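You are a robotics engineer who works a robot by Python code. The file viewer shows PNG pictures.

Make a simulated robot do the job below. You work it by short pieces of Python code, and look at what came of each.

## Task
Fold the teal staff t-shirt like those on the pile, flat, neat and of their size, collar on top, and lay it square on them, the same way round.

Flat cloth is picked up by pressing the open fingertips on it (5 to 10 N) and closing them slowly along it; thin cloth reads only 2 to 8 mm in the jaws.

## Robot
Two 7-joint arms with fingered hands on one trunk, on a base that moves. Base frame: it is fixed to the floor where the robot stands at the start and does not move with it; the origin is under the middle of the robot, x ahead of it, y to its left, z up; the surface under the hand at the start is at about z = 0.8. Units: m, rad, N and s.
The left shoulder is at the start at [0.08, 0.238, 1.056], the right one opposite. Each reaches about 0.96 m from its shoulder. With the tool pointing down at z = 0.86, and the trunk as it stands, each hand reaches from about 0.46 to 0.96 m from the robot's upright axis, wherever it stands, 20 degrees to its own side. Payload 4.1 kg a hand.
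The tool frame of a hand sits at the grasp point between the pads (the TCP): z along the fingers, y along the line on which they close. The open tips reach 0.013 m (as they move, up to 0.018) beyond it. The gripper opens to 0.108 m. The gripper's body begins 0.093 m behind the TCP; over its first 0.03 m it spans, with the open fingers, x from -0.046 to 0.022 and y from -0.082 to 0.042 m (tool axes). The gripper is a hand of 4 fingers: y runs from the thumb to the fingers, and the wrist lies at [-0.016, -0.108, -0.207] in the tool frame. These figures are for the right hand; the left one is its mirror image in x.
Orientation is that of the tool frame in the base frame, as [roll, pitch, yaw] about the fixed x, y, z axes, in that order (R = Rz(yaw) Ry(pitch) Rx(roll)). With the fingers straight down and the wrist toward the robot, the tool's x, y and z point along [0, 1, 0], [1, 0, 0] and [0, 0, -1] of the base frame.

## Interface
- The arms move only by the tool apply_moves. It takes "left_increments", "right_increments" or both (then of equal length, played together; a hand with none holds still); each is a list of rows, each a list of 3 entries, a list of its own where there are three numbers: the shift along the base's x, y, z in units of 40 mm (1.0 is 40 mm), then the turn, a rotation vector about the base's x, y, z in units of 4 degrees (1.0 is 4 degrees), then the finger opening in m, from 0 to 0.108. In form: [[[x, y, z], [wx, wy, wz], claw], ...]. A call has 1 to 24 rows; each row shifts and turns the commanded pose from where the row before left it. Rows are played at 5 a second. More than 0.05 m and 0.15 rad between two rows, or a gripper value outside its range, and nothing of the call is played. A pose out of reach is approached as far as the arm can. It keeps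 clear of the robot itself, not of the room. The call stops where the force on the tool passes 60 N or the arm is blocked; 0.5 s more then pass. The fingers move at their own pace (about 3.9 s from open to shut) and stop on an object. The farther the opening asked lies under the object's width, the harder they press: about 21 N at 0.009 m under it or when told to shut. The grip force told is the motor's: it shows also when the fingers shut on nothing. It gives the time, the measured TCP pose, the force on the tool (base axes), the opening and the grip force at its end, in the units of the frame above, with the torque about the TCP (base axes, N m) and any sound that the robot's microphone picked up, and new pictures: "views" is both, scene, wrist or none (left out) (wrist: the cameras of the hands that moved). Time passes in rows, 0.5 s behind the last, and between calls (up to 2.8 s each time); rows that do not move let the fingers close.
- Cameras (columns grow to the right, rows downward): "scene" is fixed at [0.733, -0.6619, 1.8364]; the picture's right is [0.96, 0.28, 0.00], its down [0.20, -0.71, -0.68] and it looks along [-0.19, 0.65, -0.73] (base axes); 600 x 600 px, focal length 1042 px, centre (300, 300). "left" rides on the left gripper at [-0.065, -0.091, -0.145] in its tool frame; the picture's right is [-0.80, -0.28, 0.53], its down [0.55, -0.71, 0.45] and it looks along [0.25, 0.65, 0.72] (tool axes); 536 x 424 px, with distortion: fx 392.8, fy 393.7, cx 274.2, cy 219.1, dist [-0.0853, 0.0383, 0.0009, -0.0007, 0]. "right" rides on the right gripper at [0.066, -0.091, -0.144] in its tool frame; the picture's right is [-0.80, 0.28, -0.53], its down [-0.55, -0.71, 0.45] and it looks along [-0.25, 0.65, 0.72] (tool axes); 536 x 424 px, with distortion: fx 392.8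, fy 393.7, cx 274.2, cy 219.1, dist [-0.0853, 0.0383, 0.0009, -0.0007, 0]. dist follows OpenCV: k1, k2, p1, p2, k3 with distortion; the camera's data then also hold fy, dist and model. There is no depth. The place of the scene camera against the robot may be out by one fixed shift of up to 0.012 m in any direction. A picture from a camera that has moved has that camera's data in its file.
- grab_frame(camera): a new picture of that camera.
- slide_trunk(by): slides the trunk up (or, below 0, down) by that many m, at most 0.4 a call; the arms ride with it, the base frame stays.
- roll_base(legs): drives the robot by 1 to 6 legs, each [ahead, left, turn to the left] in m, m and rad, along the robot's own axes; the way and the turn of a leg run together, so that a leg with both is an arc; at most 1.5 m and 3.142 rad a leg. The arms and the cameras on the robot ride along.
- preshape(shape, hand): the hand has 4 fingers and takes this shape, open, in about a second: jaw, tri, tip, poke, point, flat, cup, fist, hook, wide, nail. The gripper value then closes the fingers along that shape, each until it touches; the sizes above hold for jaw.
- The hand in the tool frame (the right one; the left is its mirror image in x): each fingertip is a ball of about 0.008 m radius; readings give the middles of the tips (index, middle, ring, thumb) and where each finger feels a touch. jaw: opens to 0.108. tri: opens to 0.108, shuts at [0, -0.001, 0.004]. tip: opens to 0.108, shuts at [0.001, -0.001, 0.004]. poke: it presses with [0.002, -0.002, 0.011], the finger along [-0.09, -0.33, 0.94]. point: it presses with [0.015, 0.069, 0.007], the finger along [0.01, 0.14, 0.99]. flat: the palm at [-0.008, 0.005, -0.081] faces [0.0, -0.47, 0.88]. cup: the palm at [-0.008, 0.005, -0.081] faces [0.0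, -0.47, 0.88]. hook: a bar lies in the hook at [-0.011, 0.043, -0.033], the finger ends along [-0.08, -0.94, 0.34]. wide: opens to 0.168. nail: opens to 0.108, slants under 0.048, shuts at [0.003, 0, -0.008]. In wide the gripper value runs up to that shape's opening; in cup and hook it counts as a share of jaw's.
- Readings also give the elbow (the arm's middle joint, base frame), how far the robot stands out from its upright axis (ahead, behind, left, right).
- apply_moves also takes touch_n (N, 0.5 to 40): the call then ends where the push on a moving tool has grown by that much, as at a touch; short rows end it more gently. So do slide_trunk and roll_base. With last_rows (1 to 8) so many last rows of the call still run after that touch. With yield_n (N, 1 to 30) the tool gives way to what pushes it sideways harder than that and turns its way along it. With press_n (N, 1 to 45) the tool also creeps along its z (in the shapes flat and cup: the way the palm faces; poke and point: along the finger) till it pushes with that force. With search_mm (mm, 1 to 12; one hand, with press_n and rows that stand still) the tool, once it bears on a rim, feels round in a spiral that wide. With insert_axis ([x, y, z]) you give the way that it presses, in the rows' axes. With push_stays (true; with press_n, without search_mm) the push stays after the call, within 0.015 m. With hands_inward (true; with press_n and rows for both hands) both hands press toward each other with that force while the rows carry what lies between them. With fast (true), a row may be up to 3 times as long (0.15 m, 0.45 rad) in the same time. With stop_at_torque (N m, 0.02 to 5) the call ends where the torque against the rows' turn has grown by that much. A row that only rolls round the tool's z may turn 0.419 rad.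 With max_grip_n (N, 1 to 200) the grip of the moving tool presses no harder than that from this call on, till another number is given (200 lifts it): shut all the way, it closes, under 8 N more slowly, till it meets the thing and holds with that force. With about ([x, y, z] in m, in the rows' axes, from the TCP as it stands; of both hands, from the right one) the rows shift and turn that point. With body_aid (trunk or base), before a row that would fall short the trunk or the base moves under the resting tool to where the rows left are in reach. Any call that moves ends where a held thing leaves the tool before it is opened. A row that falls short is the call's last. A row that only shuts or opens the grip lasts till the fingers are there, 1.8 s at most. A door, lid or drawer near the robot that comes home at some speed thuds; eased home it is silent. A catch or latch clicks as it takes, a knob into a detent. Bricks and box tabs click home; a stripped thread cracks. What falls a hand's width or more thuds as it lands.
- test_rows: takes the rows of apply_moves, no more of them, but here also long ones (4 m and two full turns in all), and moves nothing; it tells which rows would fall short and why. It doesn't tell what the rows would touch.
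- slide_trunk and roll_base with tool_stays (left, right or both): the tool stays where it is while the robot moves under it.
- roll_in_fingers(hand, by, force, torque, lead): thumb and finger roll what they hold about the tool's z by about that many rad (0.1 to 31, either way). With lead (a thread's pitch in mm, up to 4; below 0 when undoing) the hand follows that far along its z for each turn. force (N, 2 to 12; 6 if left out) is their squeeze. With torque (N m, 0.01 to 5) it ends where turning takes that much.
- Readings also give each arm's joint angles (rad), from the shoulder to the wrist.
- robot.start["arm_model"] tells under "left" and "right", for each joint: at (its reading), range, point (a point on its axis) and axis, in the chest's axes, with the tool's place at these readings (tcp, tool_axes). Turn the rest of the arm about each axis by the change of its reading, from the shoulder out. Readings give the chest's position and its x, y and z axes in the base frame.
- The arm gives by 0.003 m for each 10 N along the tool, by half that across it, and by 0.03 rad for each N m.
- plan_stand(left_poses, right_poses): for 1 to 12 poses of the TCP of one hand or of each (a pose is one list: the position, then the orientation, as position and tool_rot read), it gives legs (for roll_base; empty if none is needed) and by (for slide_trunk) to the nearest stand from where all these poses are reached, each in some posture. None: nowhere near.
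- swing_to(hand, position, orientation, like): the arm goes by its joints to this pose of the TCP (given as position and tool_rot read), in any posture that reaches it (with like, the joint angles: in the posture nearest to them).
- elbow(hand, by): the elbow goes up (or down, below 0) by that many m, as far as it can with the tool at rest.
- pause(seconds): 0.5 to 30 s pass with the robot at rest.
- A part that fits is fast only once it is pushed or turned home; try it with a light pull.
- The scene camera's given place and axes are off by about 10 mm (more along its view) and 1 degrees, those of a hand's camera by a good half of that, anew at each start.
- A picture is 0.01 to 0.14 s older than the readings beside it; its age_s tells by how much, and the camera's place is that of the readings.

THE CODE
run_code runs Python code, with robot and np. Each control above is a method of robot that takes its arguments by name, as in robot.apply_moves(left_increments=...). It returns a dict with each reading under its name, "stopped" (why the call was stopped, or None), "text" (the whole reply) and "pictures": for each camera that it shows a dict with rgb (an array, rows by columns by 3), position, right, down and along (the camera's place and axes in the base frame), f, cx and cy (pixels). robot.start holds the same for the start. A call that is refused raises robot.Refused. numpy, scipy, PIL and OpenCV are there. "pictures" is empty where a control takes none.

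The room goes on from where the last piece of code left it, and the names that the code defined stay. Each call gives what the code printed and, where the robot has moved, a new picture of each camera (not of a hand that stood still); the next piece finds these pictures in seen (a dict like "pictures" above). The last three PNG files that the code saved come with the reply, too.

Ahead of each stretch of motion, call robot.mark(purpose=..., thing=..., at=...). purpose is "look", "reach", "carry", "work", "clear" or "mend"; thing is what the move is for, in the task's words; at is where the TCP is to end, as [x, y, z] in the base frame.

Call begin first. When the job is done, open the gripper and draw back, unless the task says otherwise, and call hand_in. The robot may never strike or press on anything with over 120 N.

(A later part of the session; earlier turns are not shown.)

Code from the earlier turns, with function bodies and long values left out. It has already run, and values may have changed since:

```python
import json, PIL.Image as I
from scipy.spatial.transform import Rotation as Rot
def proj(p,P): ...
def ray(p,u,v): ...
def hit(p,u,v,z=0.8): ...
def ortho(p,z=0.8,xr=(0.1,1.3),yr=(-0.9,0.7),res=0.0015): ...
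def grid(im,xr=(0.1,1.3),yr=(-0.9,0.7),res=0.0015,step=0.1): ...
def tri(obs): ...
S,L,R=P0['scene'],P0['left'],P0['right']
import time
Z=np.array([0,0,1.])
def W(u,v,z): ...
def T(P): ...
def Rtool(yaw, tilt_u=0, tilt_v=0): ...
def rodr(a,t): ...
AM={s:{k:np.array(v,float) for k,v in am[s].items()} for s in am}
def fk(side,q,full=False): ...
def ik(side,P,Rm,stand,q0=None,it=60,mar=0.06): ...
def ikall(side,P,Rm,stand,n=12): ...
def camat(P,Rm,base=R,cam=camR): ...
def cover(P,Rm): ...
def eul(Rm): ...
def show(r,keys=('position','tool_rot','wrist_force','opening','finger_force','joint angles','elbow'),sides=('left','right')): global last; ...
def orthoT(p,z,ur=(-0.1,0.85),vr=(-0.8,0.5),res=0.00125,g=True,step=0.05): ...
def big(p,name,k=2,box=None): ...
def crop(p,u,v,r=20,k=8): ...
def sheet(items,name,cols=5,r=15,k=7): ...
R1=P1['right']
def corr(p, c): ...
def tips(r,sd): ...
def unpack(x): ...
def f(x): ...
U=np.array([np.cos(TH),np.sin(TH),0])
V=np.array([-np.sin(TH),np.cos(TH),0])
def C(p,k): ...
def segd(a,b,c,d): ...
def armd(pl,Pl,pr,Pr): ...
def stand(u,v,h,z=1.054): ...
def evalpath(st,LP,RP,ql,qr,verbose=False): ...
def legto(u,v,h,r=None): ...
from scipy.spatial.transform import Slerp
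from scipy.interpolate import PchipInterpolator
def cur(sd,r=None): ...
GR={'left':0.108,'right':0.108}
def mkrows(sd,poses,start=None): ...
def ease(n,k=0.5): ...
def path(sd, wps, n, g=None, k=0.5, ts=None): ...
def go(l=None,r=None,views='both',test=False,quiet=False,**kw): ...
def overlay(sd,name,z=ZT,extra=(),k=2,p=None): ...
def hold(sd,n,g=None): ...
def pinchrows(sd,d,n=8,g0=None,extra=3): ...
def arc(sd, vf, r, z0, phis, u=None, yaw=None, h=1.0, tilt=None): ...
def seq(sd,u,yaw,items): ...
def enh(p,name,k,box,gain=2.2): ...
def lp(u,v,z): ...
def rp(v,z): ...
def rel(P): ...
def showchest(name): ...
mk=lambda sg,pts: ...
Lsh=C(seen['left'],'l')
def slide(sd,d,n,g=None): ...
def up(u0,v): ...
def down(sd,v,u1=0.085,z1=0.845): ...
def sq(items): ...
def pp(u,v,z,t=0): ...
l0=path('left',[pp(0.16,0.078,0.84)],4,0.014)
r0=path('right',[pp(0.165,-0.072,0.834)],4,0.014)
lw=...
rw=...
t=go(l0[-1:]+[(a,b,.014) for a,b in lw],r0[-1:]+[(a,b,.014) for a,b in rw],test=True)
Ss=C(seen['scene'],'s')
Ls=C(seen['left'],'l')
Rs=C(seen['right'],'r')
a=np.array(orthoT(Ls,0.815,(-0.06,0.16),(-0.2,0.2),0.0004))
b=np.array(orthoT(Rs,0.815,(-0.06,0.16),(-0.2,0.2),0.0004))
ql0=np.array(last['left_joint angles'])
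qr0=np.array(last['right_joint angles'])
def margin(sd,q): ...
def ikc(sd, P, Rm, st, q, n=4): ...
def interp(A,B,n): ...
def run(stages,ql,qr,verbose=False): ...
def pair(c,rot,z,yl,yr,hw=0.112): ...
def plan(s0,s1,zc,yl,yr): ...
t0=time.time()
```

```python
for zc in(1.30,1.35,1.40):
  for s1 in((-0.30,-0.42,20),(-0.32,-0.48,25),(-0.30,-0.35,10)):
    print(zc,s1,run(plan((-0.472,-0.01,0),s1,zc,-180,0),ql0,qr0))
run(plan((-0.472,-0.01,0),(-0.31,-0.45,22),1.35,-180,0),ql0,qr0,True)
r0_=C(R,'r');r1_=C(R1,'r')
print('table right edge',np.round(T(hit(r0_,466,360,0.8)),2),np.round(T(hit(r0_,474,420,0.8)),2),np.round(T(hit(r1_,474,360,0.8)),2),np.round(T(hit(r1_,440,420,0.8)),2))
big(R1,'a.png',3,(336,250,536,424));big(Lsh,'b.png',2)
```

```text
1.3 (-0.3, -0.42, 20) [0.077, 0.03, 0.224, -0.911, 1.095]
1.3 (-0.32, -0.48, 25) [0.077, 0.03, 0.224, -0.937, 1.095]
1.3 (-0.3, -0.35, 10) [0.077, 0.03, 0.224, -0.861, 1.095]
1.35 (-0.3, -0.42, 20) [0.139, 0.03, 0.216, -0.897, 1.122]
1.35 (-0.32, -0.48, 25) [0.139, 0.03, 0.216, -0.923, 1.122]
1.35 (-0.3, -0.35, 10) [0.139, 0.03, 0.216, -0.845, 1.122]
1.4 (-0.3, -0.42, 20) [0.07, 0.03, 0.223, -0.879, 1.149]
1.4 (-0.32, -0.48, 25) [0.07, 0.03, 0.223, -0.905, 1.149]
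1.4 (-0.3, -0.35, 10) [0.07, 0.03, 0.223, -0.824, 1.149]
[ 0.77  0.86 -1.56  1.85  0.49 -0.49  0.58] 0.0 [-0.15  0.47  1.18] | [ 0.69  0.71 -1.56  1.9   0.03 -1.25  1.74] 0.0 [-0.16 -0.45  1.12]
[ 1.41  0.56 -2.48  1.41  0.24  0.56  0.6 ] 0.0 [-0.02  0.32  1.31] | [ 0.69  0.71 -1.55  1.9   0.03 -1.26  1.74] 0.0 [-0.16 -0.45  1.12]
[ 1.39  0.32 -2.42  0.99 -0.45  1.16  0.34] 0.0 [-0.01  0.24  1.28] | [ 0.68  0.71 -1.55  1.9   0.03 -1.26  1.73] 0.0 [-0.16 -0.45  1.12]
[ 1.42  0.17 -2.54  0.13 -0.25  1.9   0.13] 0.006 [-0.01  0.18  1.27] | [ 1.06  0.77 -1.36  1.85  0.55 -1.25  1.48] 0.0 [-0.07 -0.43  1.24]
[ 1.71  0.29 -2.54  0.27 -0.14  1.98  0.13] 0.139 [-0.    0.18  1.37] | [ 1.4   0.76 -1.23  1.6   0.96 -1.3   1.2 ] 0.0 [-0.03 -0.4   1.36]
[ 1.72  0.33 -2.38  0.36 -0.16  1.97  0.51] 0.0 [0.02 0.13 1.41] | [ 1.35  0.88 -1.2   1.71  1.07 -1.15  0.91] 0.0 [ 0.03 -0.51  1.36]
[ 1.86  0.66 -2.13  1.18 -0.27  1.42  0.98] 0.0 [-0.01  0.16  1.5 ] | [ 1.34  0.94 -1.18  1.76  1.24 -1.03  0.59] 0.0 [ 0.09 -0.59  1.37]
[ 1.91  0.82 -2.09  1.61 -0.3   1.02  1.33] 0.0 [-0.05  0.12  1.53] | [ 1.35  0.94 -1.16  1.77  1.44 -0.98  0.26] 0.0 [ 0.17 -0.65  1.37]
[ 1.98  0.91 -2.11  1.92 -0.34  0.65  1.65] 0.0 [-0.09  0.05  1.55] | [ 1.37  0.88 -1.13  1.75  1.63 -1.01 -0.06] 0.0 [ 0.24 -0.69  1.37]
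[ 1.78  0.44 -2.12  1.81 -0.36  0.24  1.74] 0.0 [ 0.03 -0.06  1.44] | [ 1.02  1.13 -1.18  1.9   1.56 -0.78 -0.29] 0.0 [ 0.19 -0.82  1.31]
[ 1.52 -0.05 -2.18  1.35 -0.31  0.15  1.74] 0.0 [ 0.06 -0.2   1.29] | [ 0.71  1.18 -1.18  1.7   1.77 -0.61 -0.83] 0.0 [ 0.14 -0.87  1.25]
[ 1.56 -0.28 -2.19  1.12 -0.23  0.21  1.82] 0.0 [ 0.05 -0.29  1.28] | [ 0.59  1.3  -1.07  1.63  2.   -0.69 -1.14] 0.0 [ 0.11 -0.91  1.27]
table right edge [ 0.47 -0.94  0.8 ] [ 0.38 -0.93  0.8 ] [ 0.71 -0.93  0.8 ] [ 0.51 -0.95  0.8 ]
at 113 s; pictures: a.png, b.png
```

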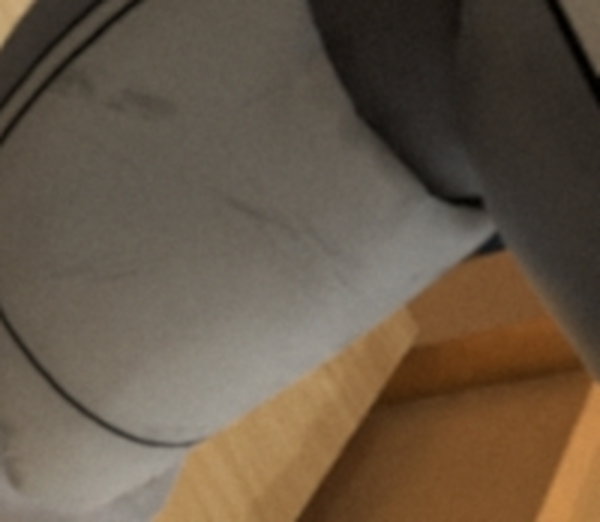

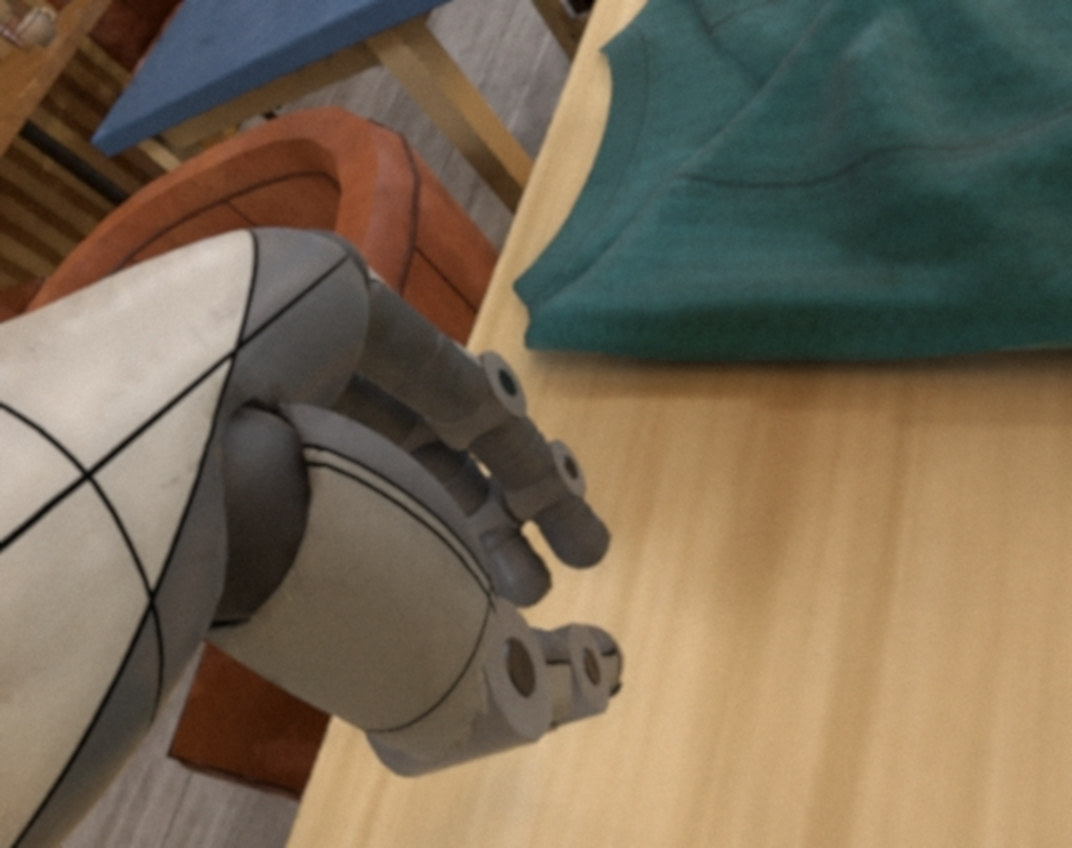

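```python
def nowstand():
    x0,y0,h0=last['robot x, y, heading'];return (x0,y0,h0,last['chest position'][2])
def emu(stages):
    s0=nowstand();l=[];r=[]
    for st,Lp,Rp in stages:
        A=rodr(Z,s0[2]-st[2])
        for out,(P,Rm) in((l,Lp),(r,Rp)):
            out.append((A@(P-[st[0],st[1],st[3]])+[s0[0],s0[1],s0[3]],A@Rm,0.05))
    t=robot.test_rows(left_increments=mkrows('left',l),right_increments=mkrows('right',r))
    return [x for x in t['text'].split('\n') if 'fingertips' not in x]
def plan2(s0,s1,zc,ul=0.22):
    S_=[(stand(*s0,zc),cur('left'),cur('right'))]
    for a in(0.25,0.5,0.75,1): S_.append((stand(*s0,zc),*pair((0.035,0),0,0.87 if a<1 else 0.815,-180*a,0)))
    S_.append((stand(*s0,zc),*pair((0.035+(ul-0.035)*0.7,-0.01),0,1.0,-180,0)));S_.append((stand(*s0,zc),*pair((ul,-0.01),0,1.14,-180,0)))
    S_.append((stand(*s0,zc),*pair((ul,-0.01),0,1.19,-180,0)))
    for a in(0.25,0.5,0.75,1):
        s=np.array(s0)+(np.array(s1)-s0)*a;S_.append((stand(*s,zc),*pair((ul+(0.225-ul)*a,-0.01-0.25*a),90*a,1.19,-180,0)))
    for v,z in((-0.41,1.03),(-0.555,0.87),(-0.65,0.87)): S_.append((stand(*s1,zc),*pair((0.225,v),90,z,-180,0)))
    return S_
for s0 in((-0.472,-0.01,0),(-0.40,0.0,-15),(-0.36,-0.01,-10)):
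    for zc in(1.28,1.36):
        pl_=plan2(s0,(-0.30,-0.45,20),zc);print(s0,zc,run(pl_,ql0,qr0),emu(pl_))
```

```text
(-0.472, -0.01, 0) 1.28 [0.025, 0.03, 0.186, -0.935, 1.084] ['left hand would fall short: row 7, 8, 15 (row 7: joint 3, 6 at its end (1 is at the shoulder); short by 0.024 m and 0.0 rad; another posture of the arm reaches the last pose; with body_aid the robot looks for a place from which the rows are in reach)']
(-0.472, -0.01, 0) 1.36 [0.012, 0.03, 0.186, -0.913, 1.122] ['left hand would fall short: row 7, 8, 15 (row 7: joint 3, 6 at its end (1 is at the shoulder); short by 0.01 m and 0.0 rad; another posture of the arm reaches the last pose; with body_aid the robot looks for a place from which the rows are in reach)']
(-0.4, 0.0, -15) 1.28 [0.007, 0.03, 0.186, -0.936, 0.955] ['left hand would fall short: row 1, 2 (row 1: joint 3, 4 at its end (1 is at the shoulder); short by 0.146 m and 0.192 rad; another posture of the arm reaches the last pose; with body_aid the robot looks for a place from which the rows are in reach)']
(-0.4, 0.0, -15) 1.36 [0.0, 0.076, 0.186, -0.914, 1.105] ['every row is in reach']
(-0.36, -0.01, -10) 1.28 [0.016, 0.03, 0.186, -0.935, 0.911] ['left hand would fall short: row 1, 2, 3, 15 (row 1: joint 3, 4 at its end (1 is at the shoulder); short by 0.161 m and 0.14 rad; another posture of the arm reaches the last pose; with body_aid the robot looks for a place from which the rows are in reach)']
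(-0.36, -0.01, -10) 1.36 [0.0, 0.056, 0.186, -0.913, 1.08] ["left hand would fall short: row 15 (row 15: the arm would meet the robot's body; short by 0.025 m and 0.0 rad; another posture of the arm reaches the last pose; with body_aid the robot looks for a place from which the rows are in reach)"]
at 113 s; pictures: scene
```

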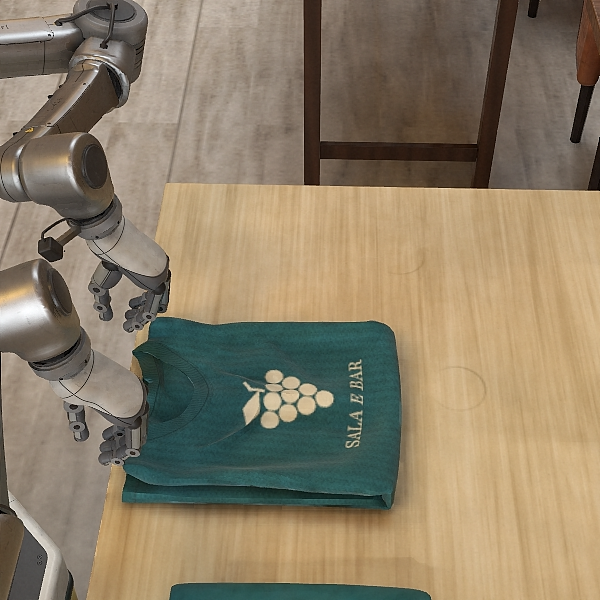

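```python
def plan3(s0,s1,zc,ul):
    S_=[(stand(*s0,zc),cur('left'),cur('right'))]
    for a in(0.25,0.5,0.75,1): S_.append((stand(*s0,zc),*pair((0.035,0),0,0.87 if a<1 else 0.815,-180*a,0)))
    S_.append((stand(*s0,zc),*pair((ul,-0.01),0,0.98,-180,0)));S_.append((stand(*s0,zc),*pair((ul,-0.01),0,1.12,-180,0)))
    S_.append((stand(*s0,zc),*pair((ul,-0.01),15,1.19,-180,0)))
    for a in(0.5,1): S_.append((stand(*s0,zc),*pair((ul,-0.01),15+(75-s1[2])*a,1.19,-180,0)))
    S_.append((stand(*s1,zc),*pair((0.225,-0.26),90,1.19,-180,0)))
    for v,z in((-0.41,1.03),(-0.555,0.87),(-0.65,0.87)): S_.append((stand(*s1,zc),*pair((0.225,v),90,z,-180,0)))
    return S_
for zc in(1.33,1.38):
  for ul in(0.11,0.15):
    for s1 in((-0.33,-0.47,20),(-0.32,-0.53,25)):
        pl_=plan3((-0.472,-0.01,0),s1,zc,ul);print(zc,ul,s1,run(pl_,ql0,qr0),[x[:130] for x in emu(pl_)])
```

```text
1.33 0.11 (-0.33, -0.47, 20) [0.0, 0.119, 0.186, -0.921, 1.107] ['every row is in reach']
1.33 0.11 (-0.32, -0.53, 25) [0.0, 0.119, 0.186, -0.958, 1.107] ['every row is in reach']
1.33 0.15 (-0.33, -0.47, 20) [0.0, 0.119, 0.186, -0.92, 1.107] ['every row is in reach']
1.33 0.15 (-0.32, -0.53, 25) [0.0, 0.119, 0.186, -0.957, 1.107] ['every row is in reach']
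1.38 0.11 (-0.33, -0.47, 20) [0.0, 0.137, 0.186, -0.903, 1.132] ['every row is in reach']
1.38 0.11 (-0.32, -0.53, 25) [0.0, 0.137, 0.186, -0.94, 1.132] ['every row is in reach']
1.38 0.15 (-0.33, -0.47, 20) [0.0, 0.137, 0.186, -0.903, 1.132] ['every row is in reach']
1.38 0.15 (-0.32, -0.53, 25) [0.0, 0.137, 0.186, -0.94, 1.132] ['every row is in reach']
at 113 s; pictures: scene
```

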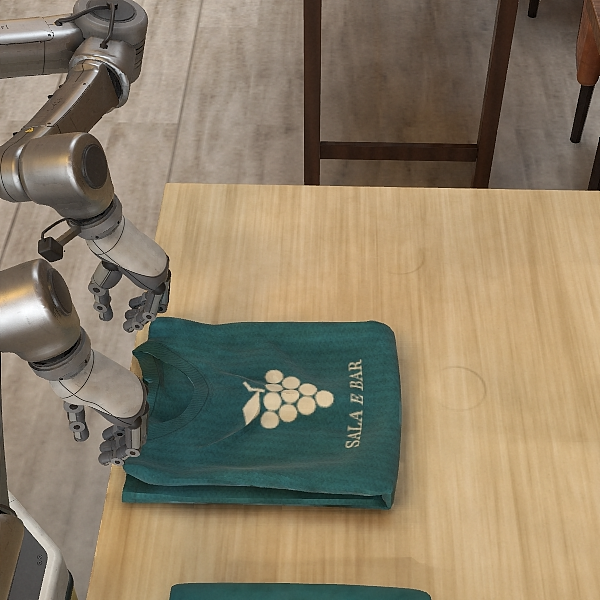

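```python
robot.mark(purpose='reach',thing='the shoulder corners of the folded t-shirt',at=W(0.035,0.106,0.85).tolist())
r=robot.slide_trunk(by=0.22,tool_stays='both');full=dict(last);full.update(r);show(full)
lw=[(W(0.01,0.11,0.88),Rtool(-60,0,10)),(W(0.03,0.115,0.878),Rtool(-120,0,0)),(W(0.036,0.105,0.858),Rtool(-180,0,-4))]
l=path('left',lw,24,0.06,k=0.12,ts=[0,1/3,2/3,1])
rr=path('right',[(W(0.005,-0.094,0.872),Rtool(0,0,8)),(W(0.035,-0.093,0.858),Rtool(0,0,-2))],24,0.06,k=0.5)
print(max(np.linalg.norm(x[1]) for x in mkrows('left',l))*np.radians(4))
t=go(l,rr,test=True)
if r['stopped'] is None and 'every row is in reach' in t['text']:
    res=go(l,rr)
    overlay('left','l.png',p=res['pictures']['left']);overlay('right','r.png',p=res['pictures']['right'])
    print(np.round([T(t) for t in tips(last,'left')],4),np.round([T(t) for t in tips(last,'right')],4))
```

```text
stopped: None clock 116.4
left uvz [-0.0229  0.0906  0.8644] {'position': [0.247, 0.1441, 0.8644], 'tool_rot': [-2.787, -0.026, 1.811], 'wrist_force': [-1.3, -1.4, -1.3], 'opening': 0.0153, 'finger_force': 0.1, 'joint angles': [0.777, 0.737, -1.459, 2.149, 0.527, -1.48, 1.635], 'elbow': [0.062, 0.449, 1.144]}
right uvz [-0.0214 -0.0946  0.8647] {'position': [0.2915, -0.0357, 0.8647], 'tool_rot': [-2.798, 0.021, 1.8], 'wrist_force': [-2.2, -0.7, -0.4], 'opening': 0.0144, 'finger_force': 0.1, 'joint angles': [0.82, 0.709, -1.504, 2.136, 0.531, -1.473, 1.691], 'elbow': [0.279, -0.391, 1.149]}
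0.14154514028338544
every row is in reach
left fingertips at the last pose, as now bent (base frame): [[0.287, 0.176, 0.853], [0.291, 0.159, 0.853], [0.293, 0.141, 0.857], [0.318, 0.175, 0.856]]
right fingertips at the last pose, as now bent (base frame): [[0.358, -0.01, 0.855], [0.363, -0.027, 0.854], [0.368, -0.045, 0.859], [0.331, -0.025, 0.855]]
stopped: None clock 121.7
left uvz [0.0371 0.1041 0.8584] {'position': [0.3022, 0.1712, 0.8584], 'tool_rot': [-3.077, 0.003, -1.344], 'wrist_force': [-0.1, 0.7, 0.1], 'opening': 0.0591, 'finger_force': 0.0, 'joint angles': [1.264, 0.572, -1.691, 1.574, 1.922, -1.299, -2.046], 'elbow': [0.192, 0.376, 1.267]}
right uvz [ 0.0352 -0.0942  0.8583] {'position': [0.3465, -0.0221, 0.8583], 'tool_rot': [3.11, 0.002, 1.805], 'wrist_force': [-0.5, -1.1, 0.4], 'opening': 0.0573, 'finger_force': 0.1, 'joint angles': [0.761, 0.691, -1.59, 2.039, 0.045, -1.419, 1.785], 'elbow': [0.263, -0.395, 1.13]}
[[-3.000e-04  1.125e-01  8.518e-01]
 [-1.400e-03  9.450e-02  8.521e-01]
 [-5.000e-04  7.610e-02  8.558e-01]
 [ 7.540e-02  9.880e-02  8.580e-01]] [[ 0.0727 -0.0864  0.8542]
 [ 0.0718 -0.1039  0.8545]
 [ 0.0737 -0.1213  0.8595]
 [-0.0027 -0.0982  0.8543]]
at 122 s; pictures: scene, right, left, l.png, r.png
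```

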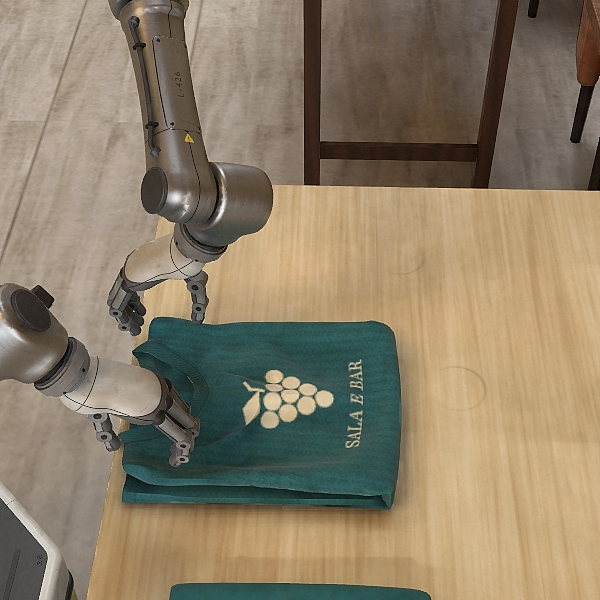

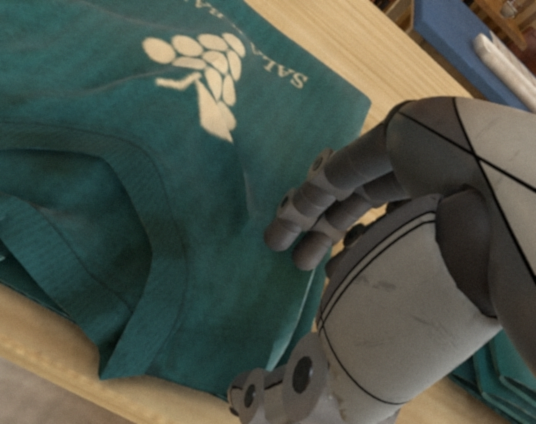

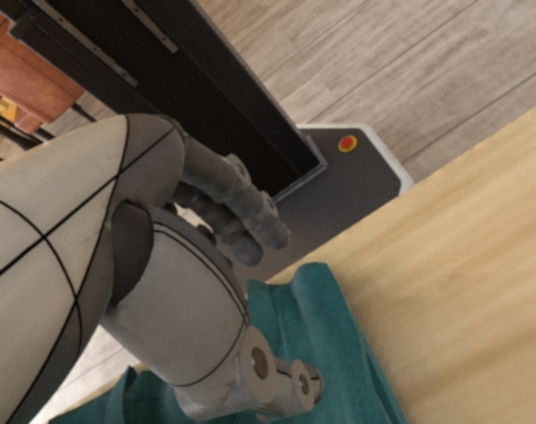

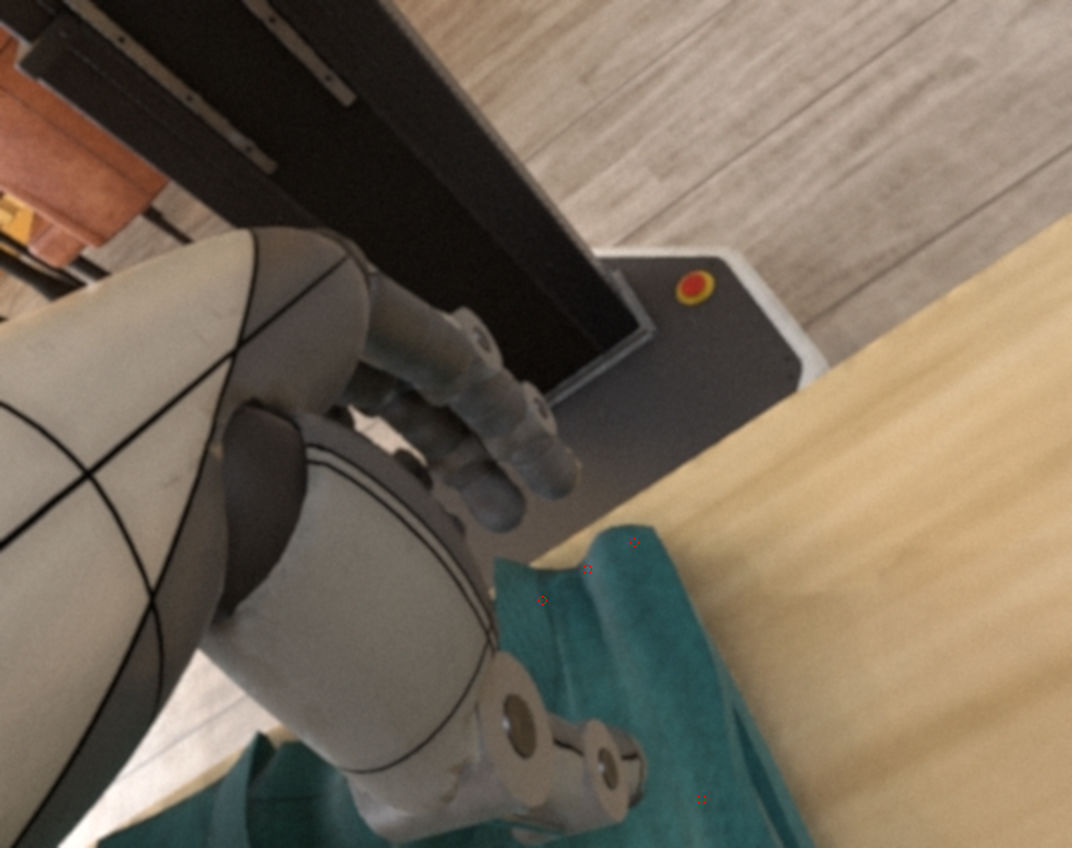

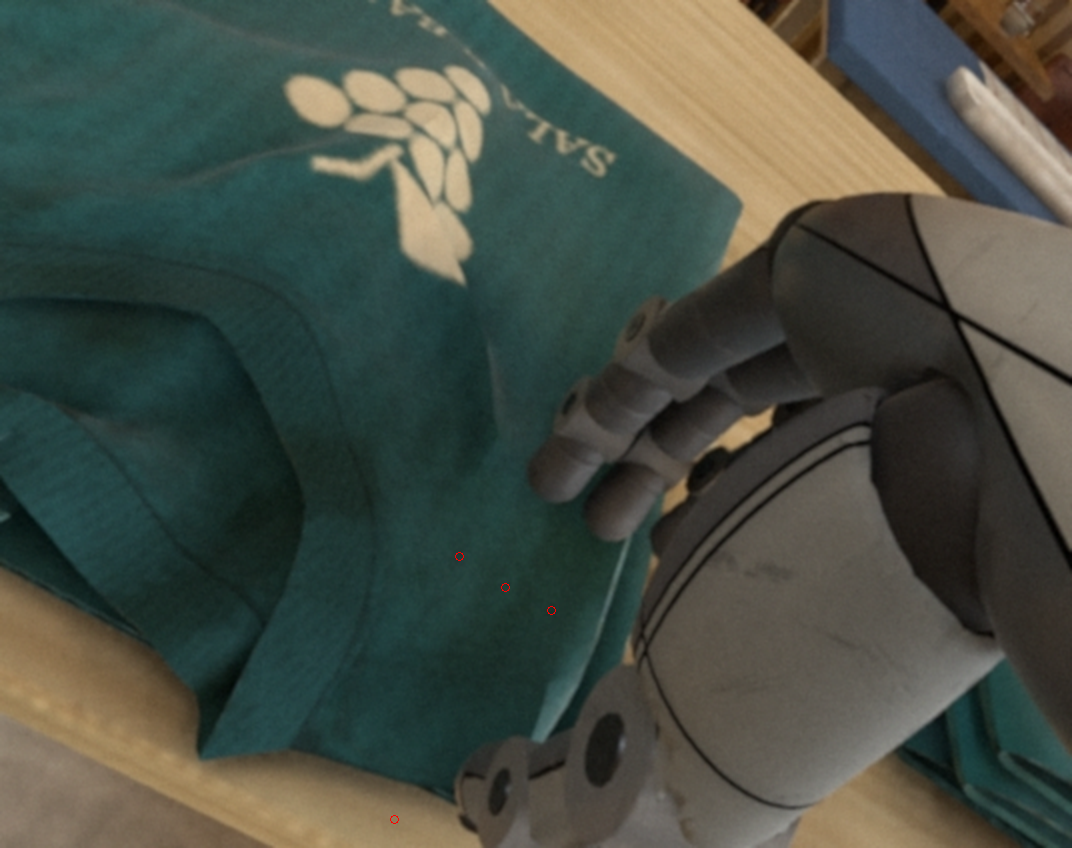

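```python
go(path('left',[(W(0.034,0.106,0.821),Rtool(-180,0,-4))],7),path('right',[(W(0.034,-0.092,0.822),Rtool(0,0,-2))],7),views='none',touch_n=8,quiet=True)
go(hold('left',4),hold('right',4),press_n=4,views='none')
robot.mark(purpose='work',thing='square the right shoulder of the folded t-shirt',at=W(0.034,-0.121,0.818).tolist())
res=go(hold('left',8),slide('right',-V*0.029,8),press_n=4)
print(np.round([T(t) for t in tips(last,'left')],4),np.round([T(t) for t in tips(last,'right')],4))
big(res['pictures']['scene'],'s.png',3,(90,290,420,530))
```

```text
stopped None
stopped: None clock 125.1
left uvz [0.0338 0.1059 0.8176] {'position': [0.2986, 0.1722, 0.8176], 'tool_rot': [-3.068, 0.003, -1.331], 'wrist_force': [-0.3, 1.4, 1.7], 'opening': 0.0606, 'finger_force': 0.1, 'joint angles': [1.199, 0.529, -1.703, 1.499, 1.869, -1.269, -2.068], 'elbow': [0.188, 0.367, 1.238]}
right uvz [ 0.0341 -0.0912  0.8201] {'position': [0.3447, -0.0195, 0.8201], 'tool_rot': [3.101, 0.002, 1.805], 'wrist_force': [-2.6, 0.3, 2.6], 'opening': 0.0606, 'finger_force': 0.0, 'joint angles': [0.709, 0.651, -1.604, 1.93, -0.023, -1.353, 1.799], 'elbow': [0.249, -0.389, 1.109]}
stopped: None clock 127.3
left uvz [0.0338 0.1061 0.8166] {'position': [0.2985, 0.1724, 0.8166], 'tool_rot': [-3.066, 0.003, -1.333], 'wrist_force': [0.4, 0.0, 2.6], 'opening': 0.0603, 'finger_force': 0.1, 'joint angles': [1.197, 0.529, -1.705, 1.497, 1.868, -1.267, -2.07], 'elbow': [0.187, 0.367, 1.237]}
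right uvz [ 0.0345 -0.1186  0.8184] {'position': [0.3515, -0.046, 0.8184], 'tool_rot': [3.096, 0.0, 1.81], 'wrist_force': [-2.6, 3.5, 2.9], 'opening': 0.0603, 'finger_force': 0.1, 'joint angles': [0.684, 0.717, -1.597, 1.948, -0.049, -1.3, 1.791], 'elbow': [0.243, -0.415, 1.117]}
[[-0.0036  0.1141  0.8096]
 [-0.0045  0.0961  0.8099]
 [-0.0034  0.0777  0.8136]
 [ 0.0716  0.102   0.8176]] [[ 0.0731 -0.1085  0.8164]
 [ 0.073  -0.1278  0.8151]
 [ 0.0728 -0.1456  0.8196]
 [-0.0033 -0.1228  0.8139]]
at 127 s; pictures: scene, right, left, s.png
```

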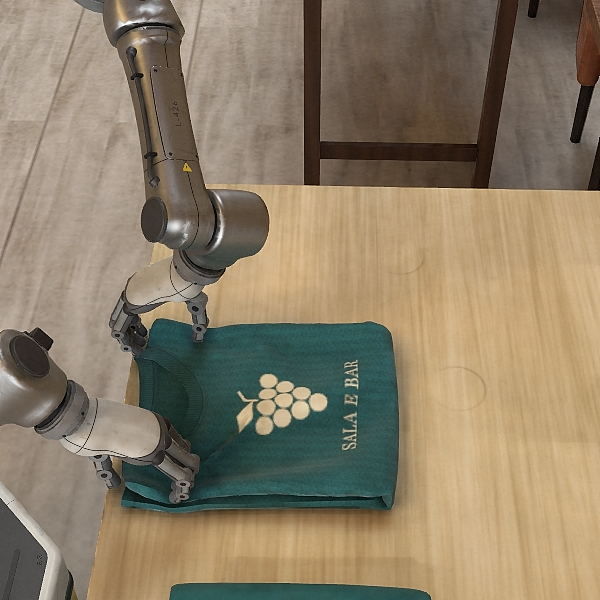

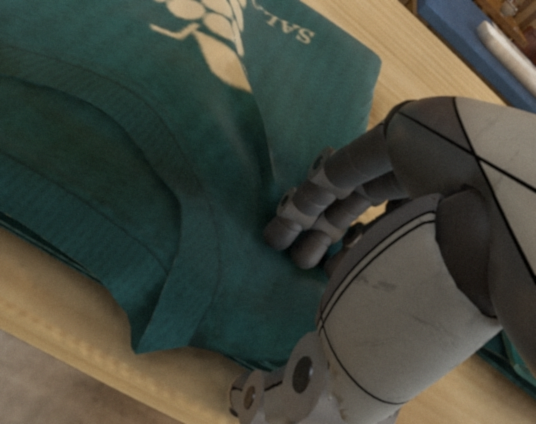

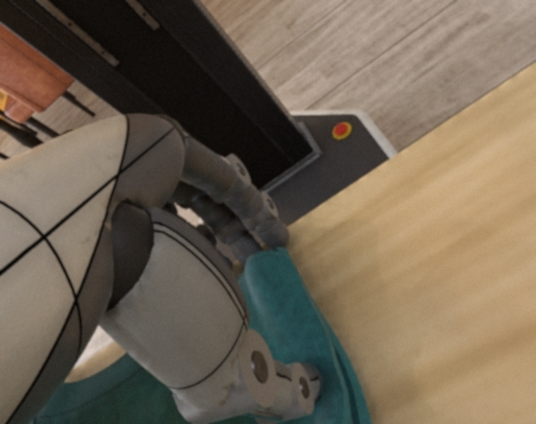

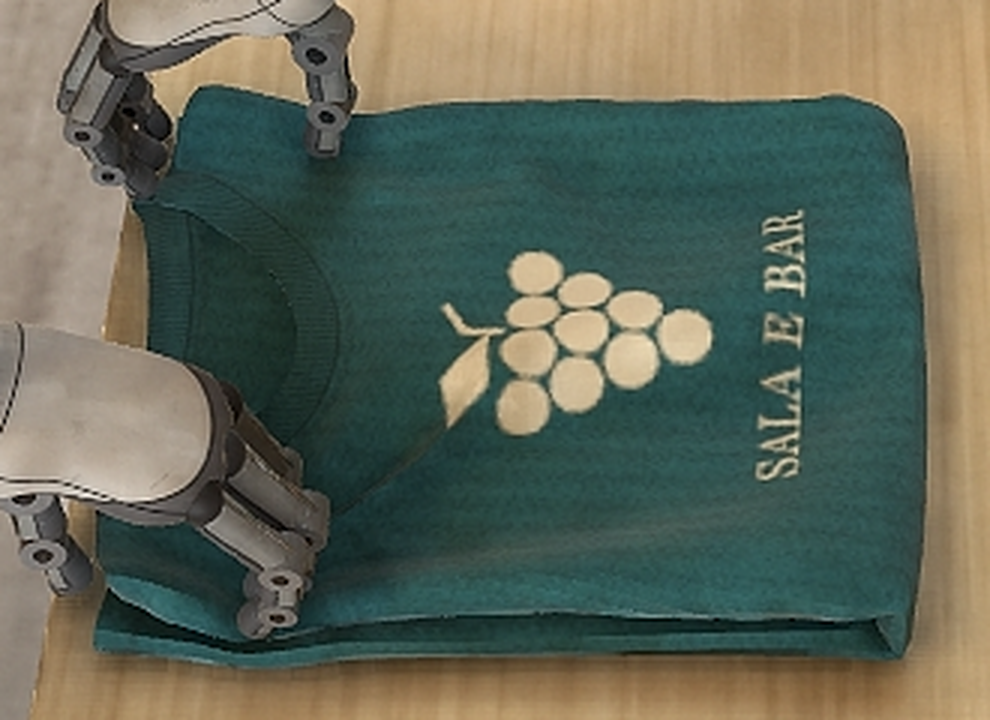

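```python
robot.mark(purpose='work',thing='pinch all layers of the folded t-shirt at its shoulder corners',at=W(0.056,0.106,0.816).tolist())
def scoop(sd,yaw,t0,t1,t2,dz):
    P,_=cur(sd);out=[]
    for i in range(1,5): out.append((P-Z*dz*i/4,Rtool(yaw,0,t0+(t1-t0)*i/4),0.06))
    for i in range(1,15):
        g=0.06*(1-i/14);s=(0.06-max(g,0.016))/0.044
        out.append((P-Z*dz+U*0.021*s,Rtool(yaw,0,t1+(t2-t1)*s**1.5),g))
    return out+[out[-1]]*3
res=go(scoop('left',-180,-4.3,-4.5,-9,0.0),scoop('right',0,-2.6,-7,-12,0.002),press_n=7)
print(np.round([T(t) for t in tips(last,'left')],4),np.round([T(t) for t in tips(last,'right')],4))
big(res['pictures']['scene'],'s.png',3,(90,290,420,530))
```

```text
stopped: None clock 132.3
left uvz [0.054  0.1055 0.8153] {'position': [0.3183, 0.1765, 0.8153], 'tool_rot': [-2.99, -0.005, -1.341], 'wrist_force': [-2.1, -2.5, 8.3], 'opening': 0.0096, 'finger_force': 21.6, 'joint angles': [1.199, 0.531, -1.705, 1.494, 1.805, -1.23, -2.068], 'elbow': [0.187, 0.368, 1.238]}
right uvz [ 0.0547 -0.119   0.8173] {'position': [0.3712, -0.0417, 0.8173], 'tool_rot': [2.939, -0.002, 1.803], 'wrist_force': [-2.0, 3.1, 7.7], 'opening': 0.0153, 'finger_force': 21.7, 'joint angles': [0.642, 0.693, -1.595, 1.864, -0.25, -1.285, 1.85], 'elbow': [0.231, -0.413, 1.102]}
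[[0.0451 0.1149 0.8096]
 [0.0409 0.0965 0.8093]
 [0.0419 0.0792 0.8125]
 [0.061  0.1065 0.816 ]] [[ 0.0688 -0.1105  0.8167]
 [ 0.0698 -0.1287  0.8173]
 [ 0.0675 -0.1467  0.8185]
 [ 0.0464 -0.1183  0.8144]]
at 132 s; pictures: scene, right, left, s.png
```

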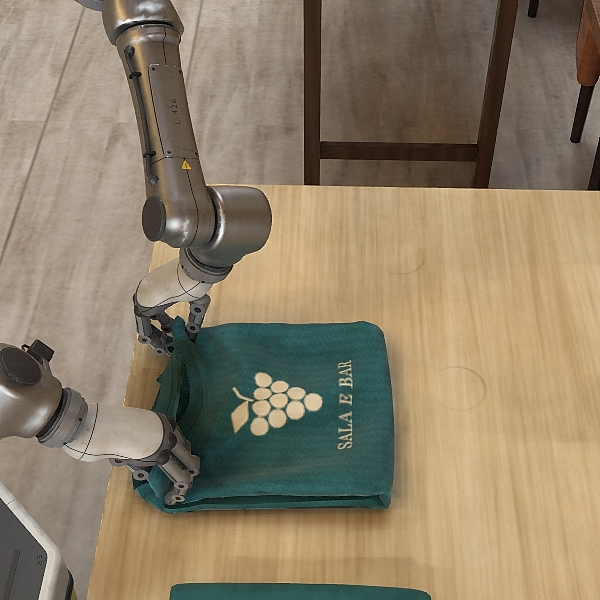

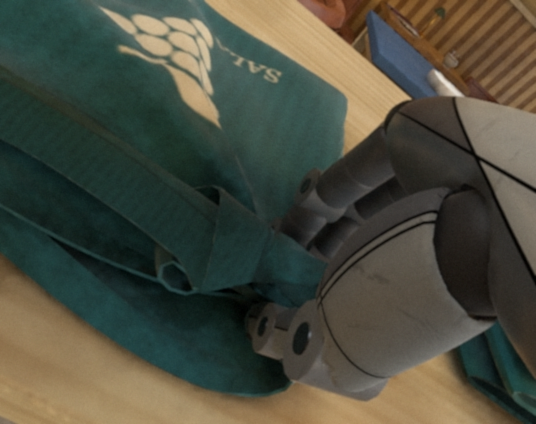

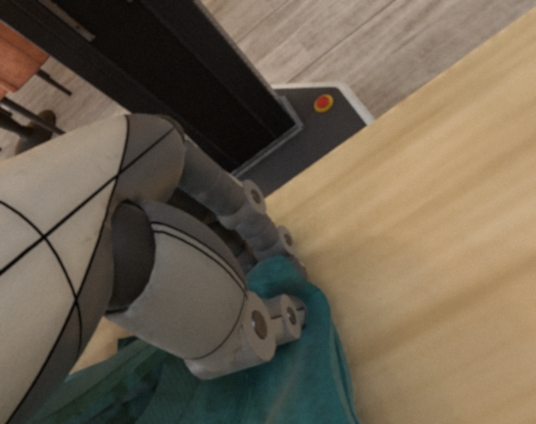

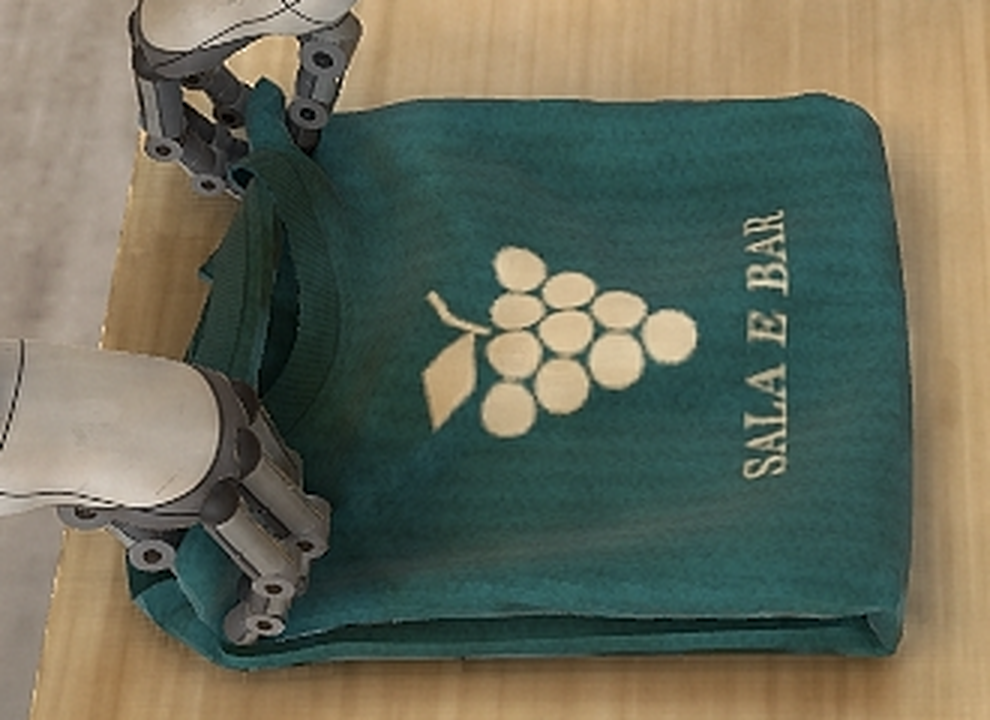

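```python
print(last['clock'],GR)
robot.mark(purpose='carry',thing='the folded t-shirt',at=W(0.115,-0.555,0.87).tolist())
res=go(path('left',[(W(0.075,0.106,0.885),Rtool(-180,0,-5))],7,0.0),path('right',[(W(0.075,-0.120,0.885),Rtool(0,0,-7))],7,0.0))
big(res['pictures']['scene'],'s.png',3,(90,260,420,530));enh(res['pictures']['right'],'r.png',2,(0,0,536,424),1.6)
```

```text
132.3 {'left': 0.0, 'right': 0.0}
stopped: None clock 134.2
left uvz [0.0766 0.1066 0.8817] {'position': [0.3401, 0.1828, 0.8817], 'tool_rot': [-3.054, 0.002, -1.332], 'wrist_force': [-1.0, -0.3, -0.7], 'opening': 0.0069, 'finger_force': 21.0, 'joint angles': [1.278, 0.569, -1.621, 1.487, 1.927, -1.379, -2.089], 'elbow': [0.195, 0.374, 1.273]}
right uvz [ 0.0758 -0.1213  0.8813] {'position': [0.3923, -0.039, 0.8813], 'tool_rot': [3.023, -0.002, 1.803], 'wrist_force': [-3.0, 1.9, 0.0], 'opening': 0.0081, 'finger_force': 20.8, 'joint angles': [0.747, 0.757, -1.518, 2.025, -0.01, -1.354, 1.74], 'elbow': [0.261, -0.418, 1.141]}
at 134 s; pictures: scene, right, left, s.png, r.png
```

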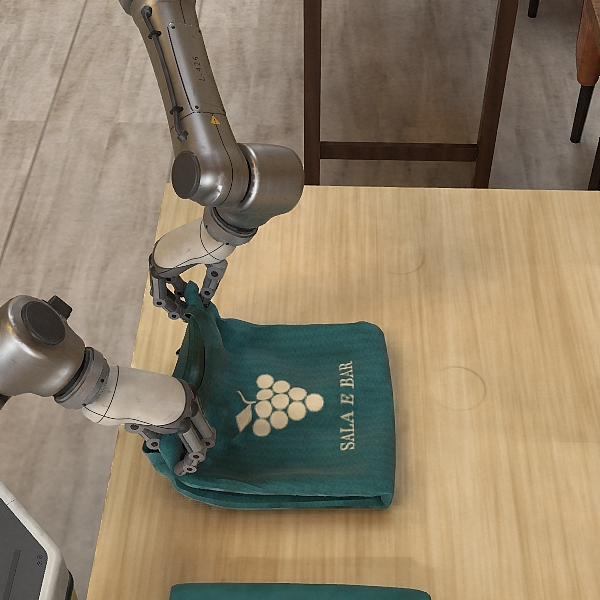

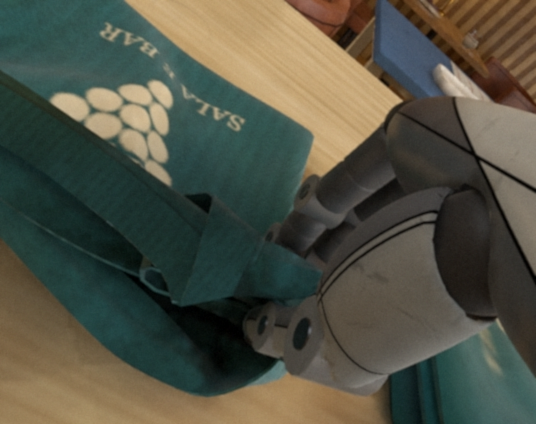

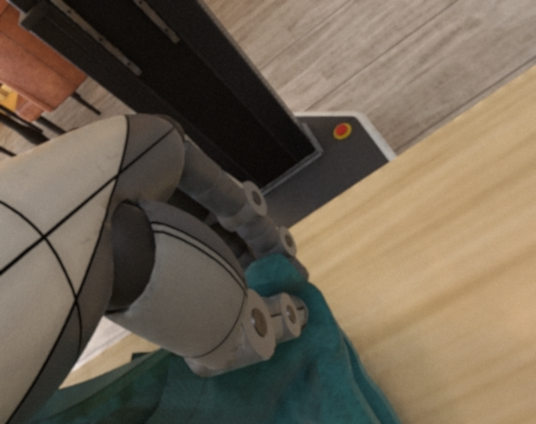

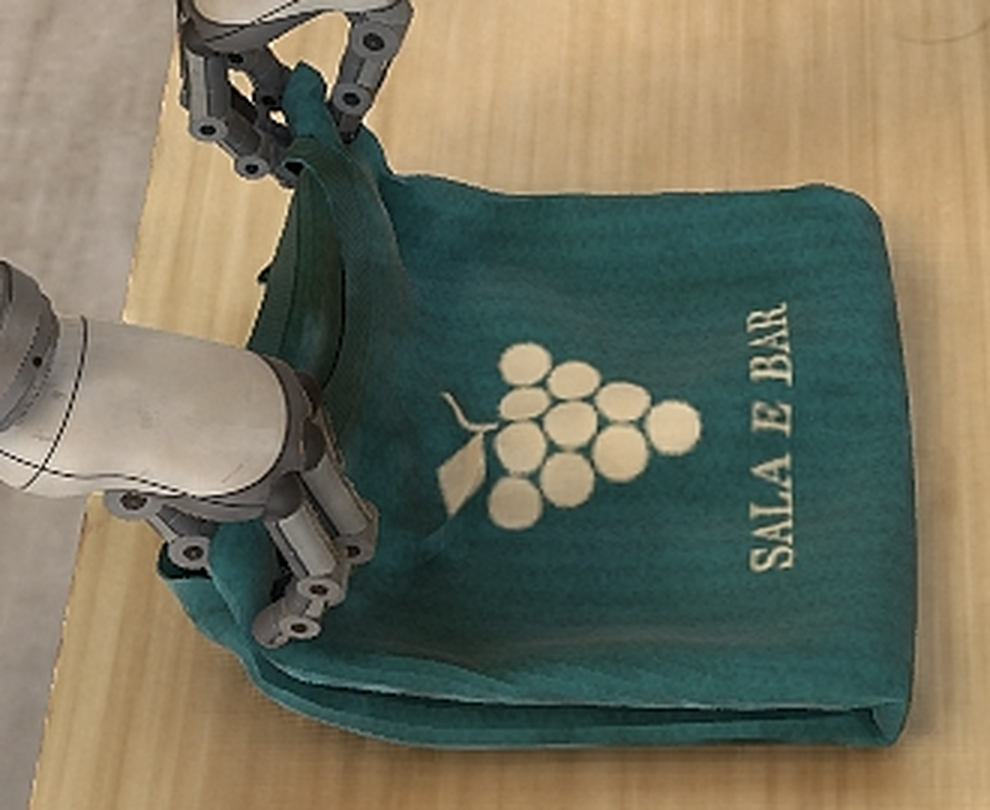

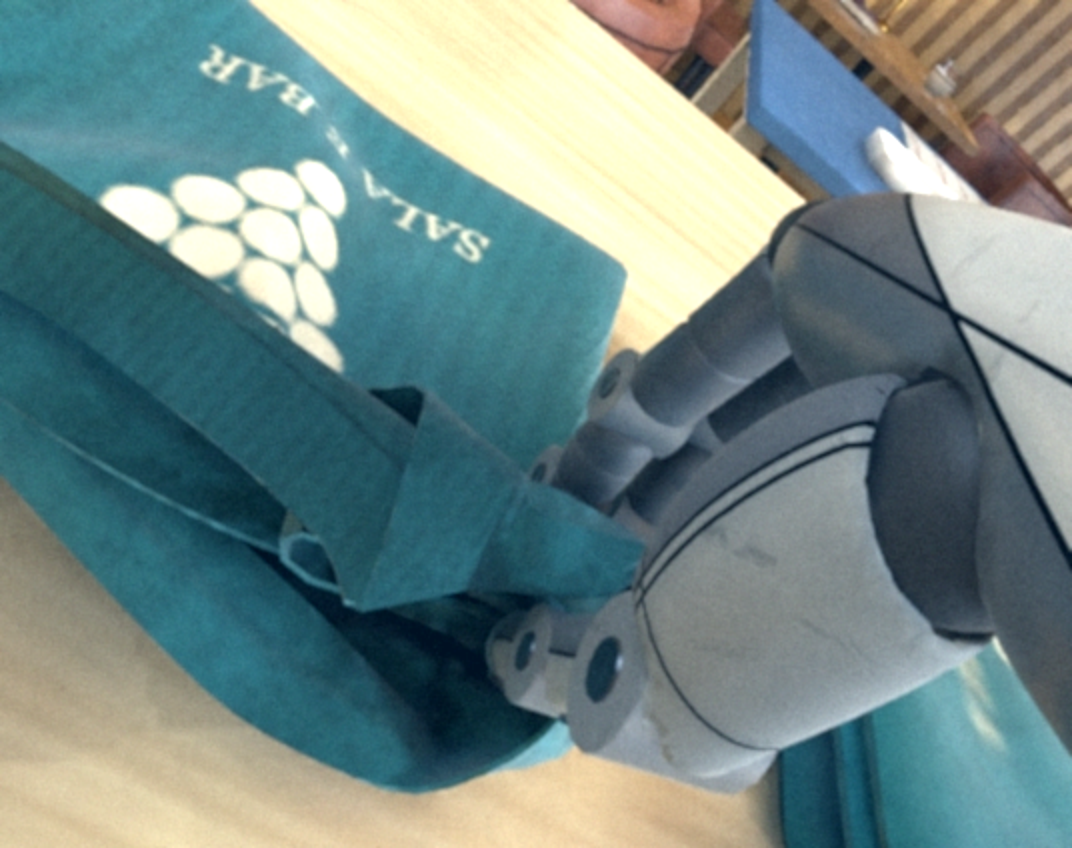

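```python
HW=0.114
def pairp(c,rot,z,tl=0,tr=0,hw=None):
    hw=HW if hw is None else hw
    Rz_=rodr(Z,np.radians(rot));d=np.array([-np.sin(np.radians(rot)),np.cos(np.radians(rot))])*hw
    return (W(c[0]+d[0],c[1]+d[1],z),Rz_@Rtool(-180,0,tl)),(W(c[0]-d[0],c[1]-d[1],z),Rz_@Rtool(0,0,tr))
def pairrows(keys,n,k=0.6,g=0.0):
    # keys: rows of (t,u,v,rot,z,tl,tr)
    K=np.array(keys,float);X=PchipInterpolator(K[:,0],K[:,1:])(np.clip(ease(n,k),0,1));l=[];r=[]
    for u,v,rot,z,tl,tr in X:
        a,b=pairp((u,v),rot,z,tl,tr);l.append((*a,g));r.append((*b,g))
    return l,r
l,rr=pairrows([(0,0.076,-0.007,0,0.883,-5,-7),(0.3,0.12,-0.007,0,1.02,-2,-3),(0.6,0.135,-0.007,3,1.135,0,0),(1,0.135,-0.007,35,1.175,0,0)],24,0.5)
t=go(l,rr,test=True)
if 'every row is in reach' in t['text']:
    res=go(l,rr)
```

```text
every row is in reach
left fingertips at the last pose, as now bent (base frame): [[0.324, 0.161, 1.171], [0.337, 0.146, 1.17], [0.352, 0.137, 1.175], [0.342, 0.168, 1.173]]
right fingertips at the last pose, as now bent (base frame): [[0.508, 0.026, 1.171], [0.523, 0.013, 1.171], [0.533, -0.001, 1.174], [0.501, 0.004, 1.173]]
stopped: None clock 140.5
left uvz [0.0699 0.0861 1.1749] {'position': [0.3383, 0.1613, 1.1749], 'tool_rot': [-3.142, 0.005, -0.721], 'wrist_force': [0.7, -0.4, -0.6], 'opening': 0.006, 'finger_force': 20.8, 'joint angles': [1.662, 0.902, -1.45, 1.731, 2.443, -1.37, -1.491], 'elbow': [0.151, 0.434, 1.455]}
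right uvz [ 0.2004 -0.1003  1.175 ] {'position': [0.5086, 0.0104, 1.175], 'tool_rot': [3.135, 0.002, 2.417], 'wrist_force': [-3.6, 0.8, -3.1], 'opening': 0.0069, 'finger_force': 21.1, 'joint angles': [1.283, 0.948, -1.134, 1.986, 1.101, -1.112, 0.773], 'elbow': [0.3351, -0.408, 1.345]}
at 141 s; pictures: scene, right, left
```

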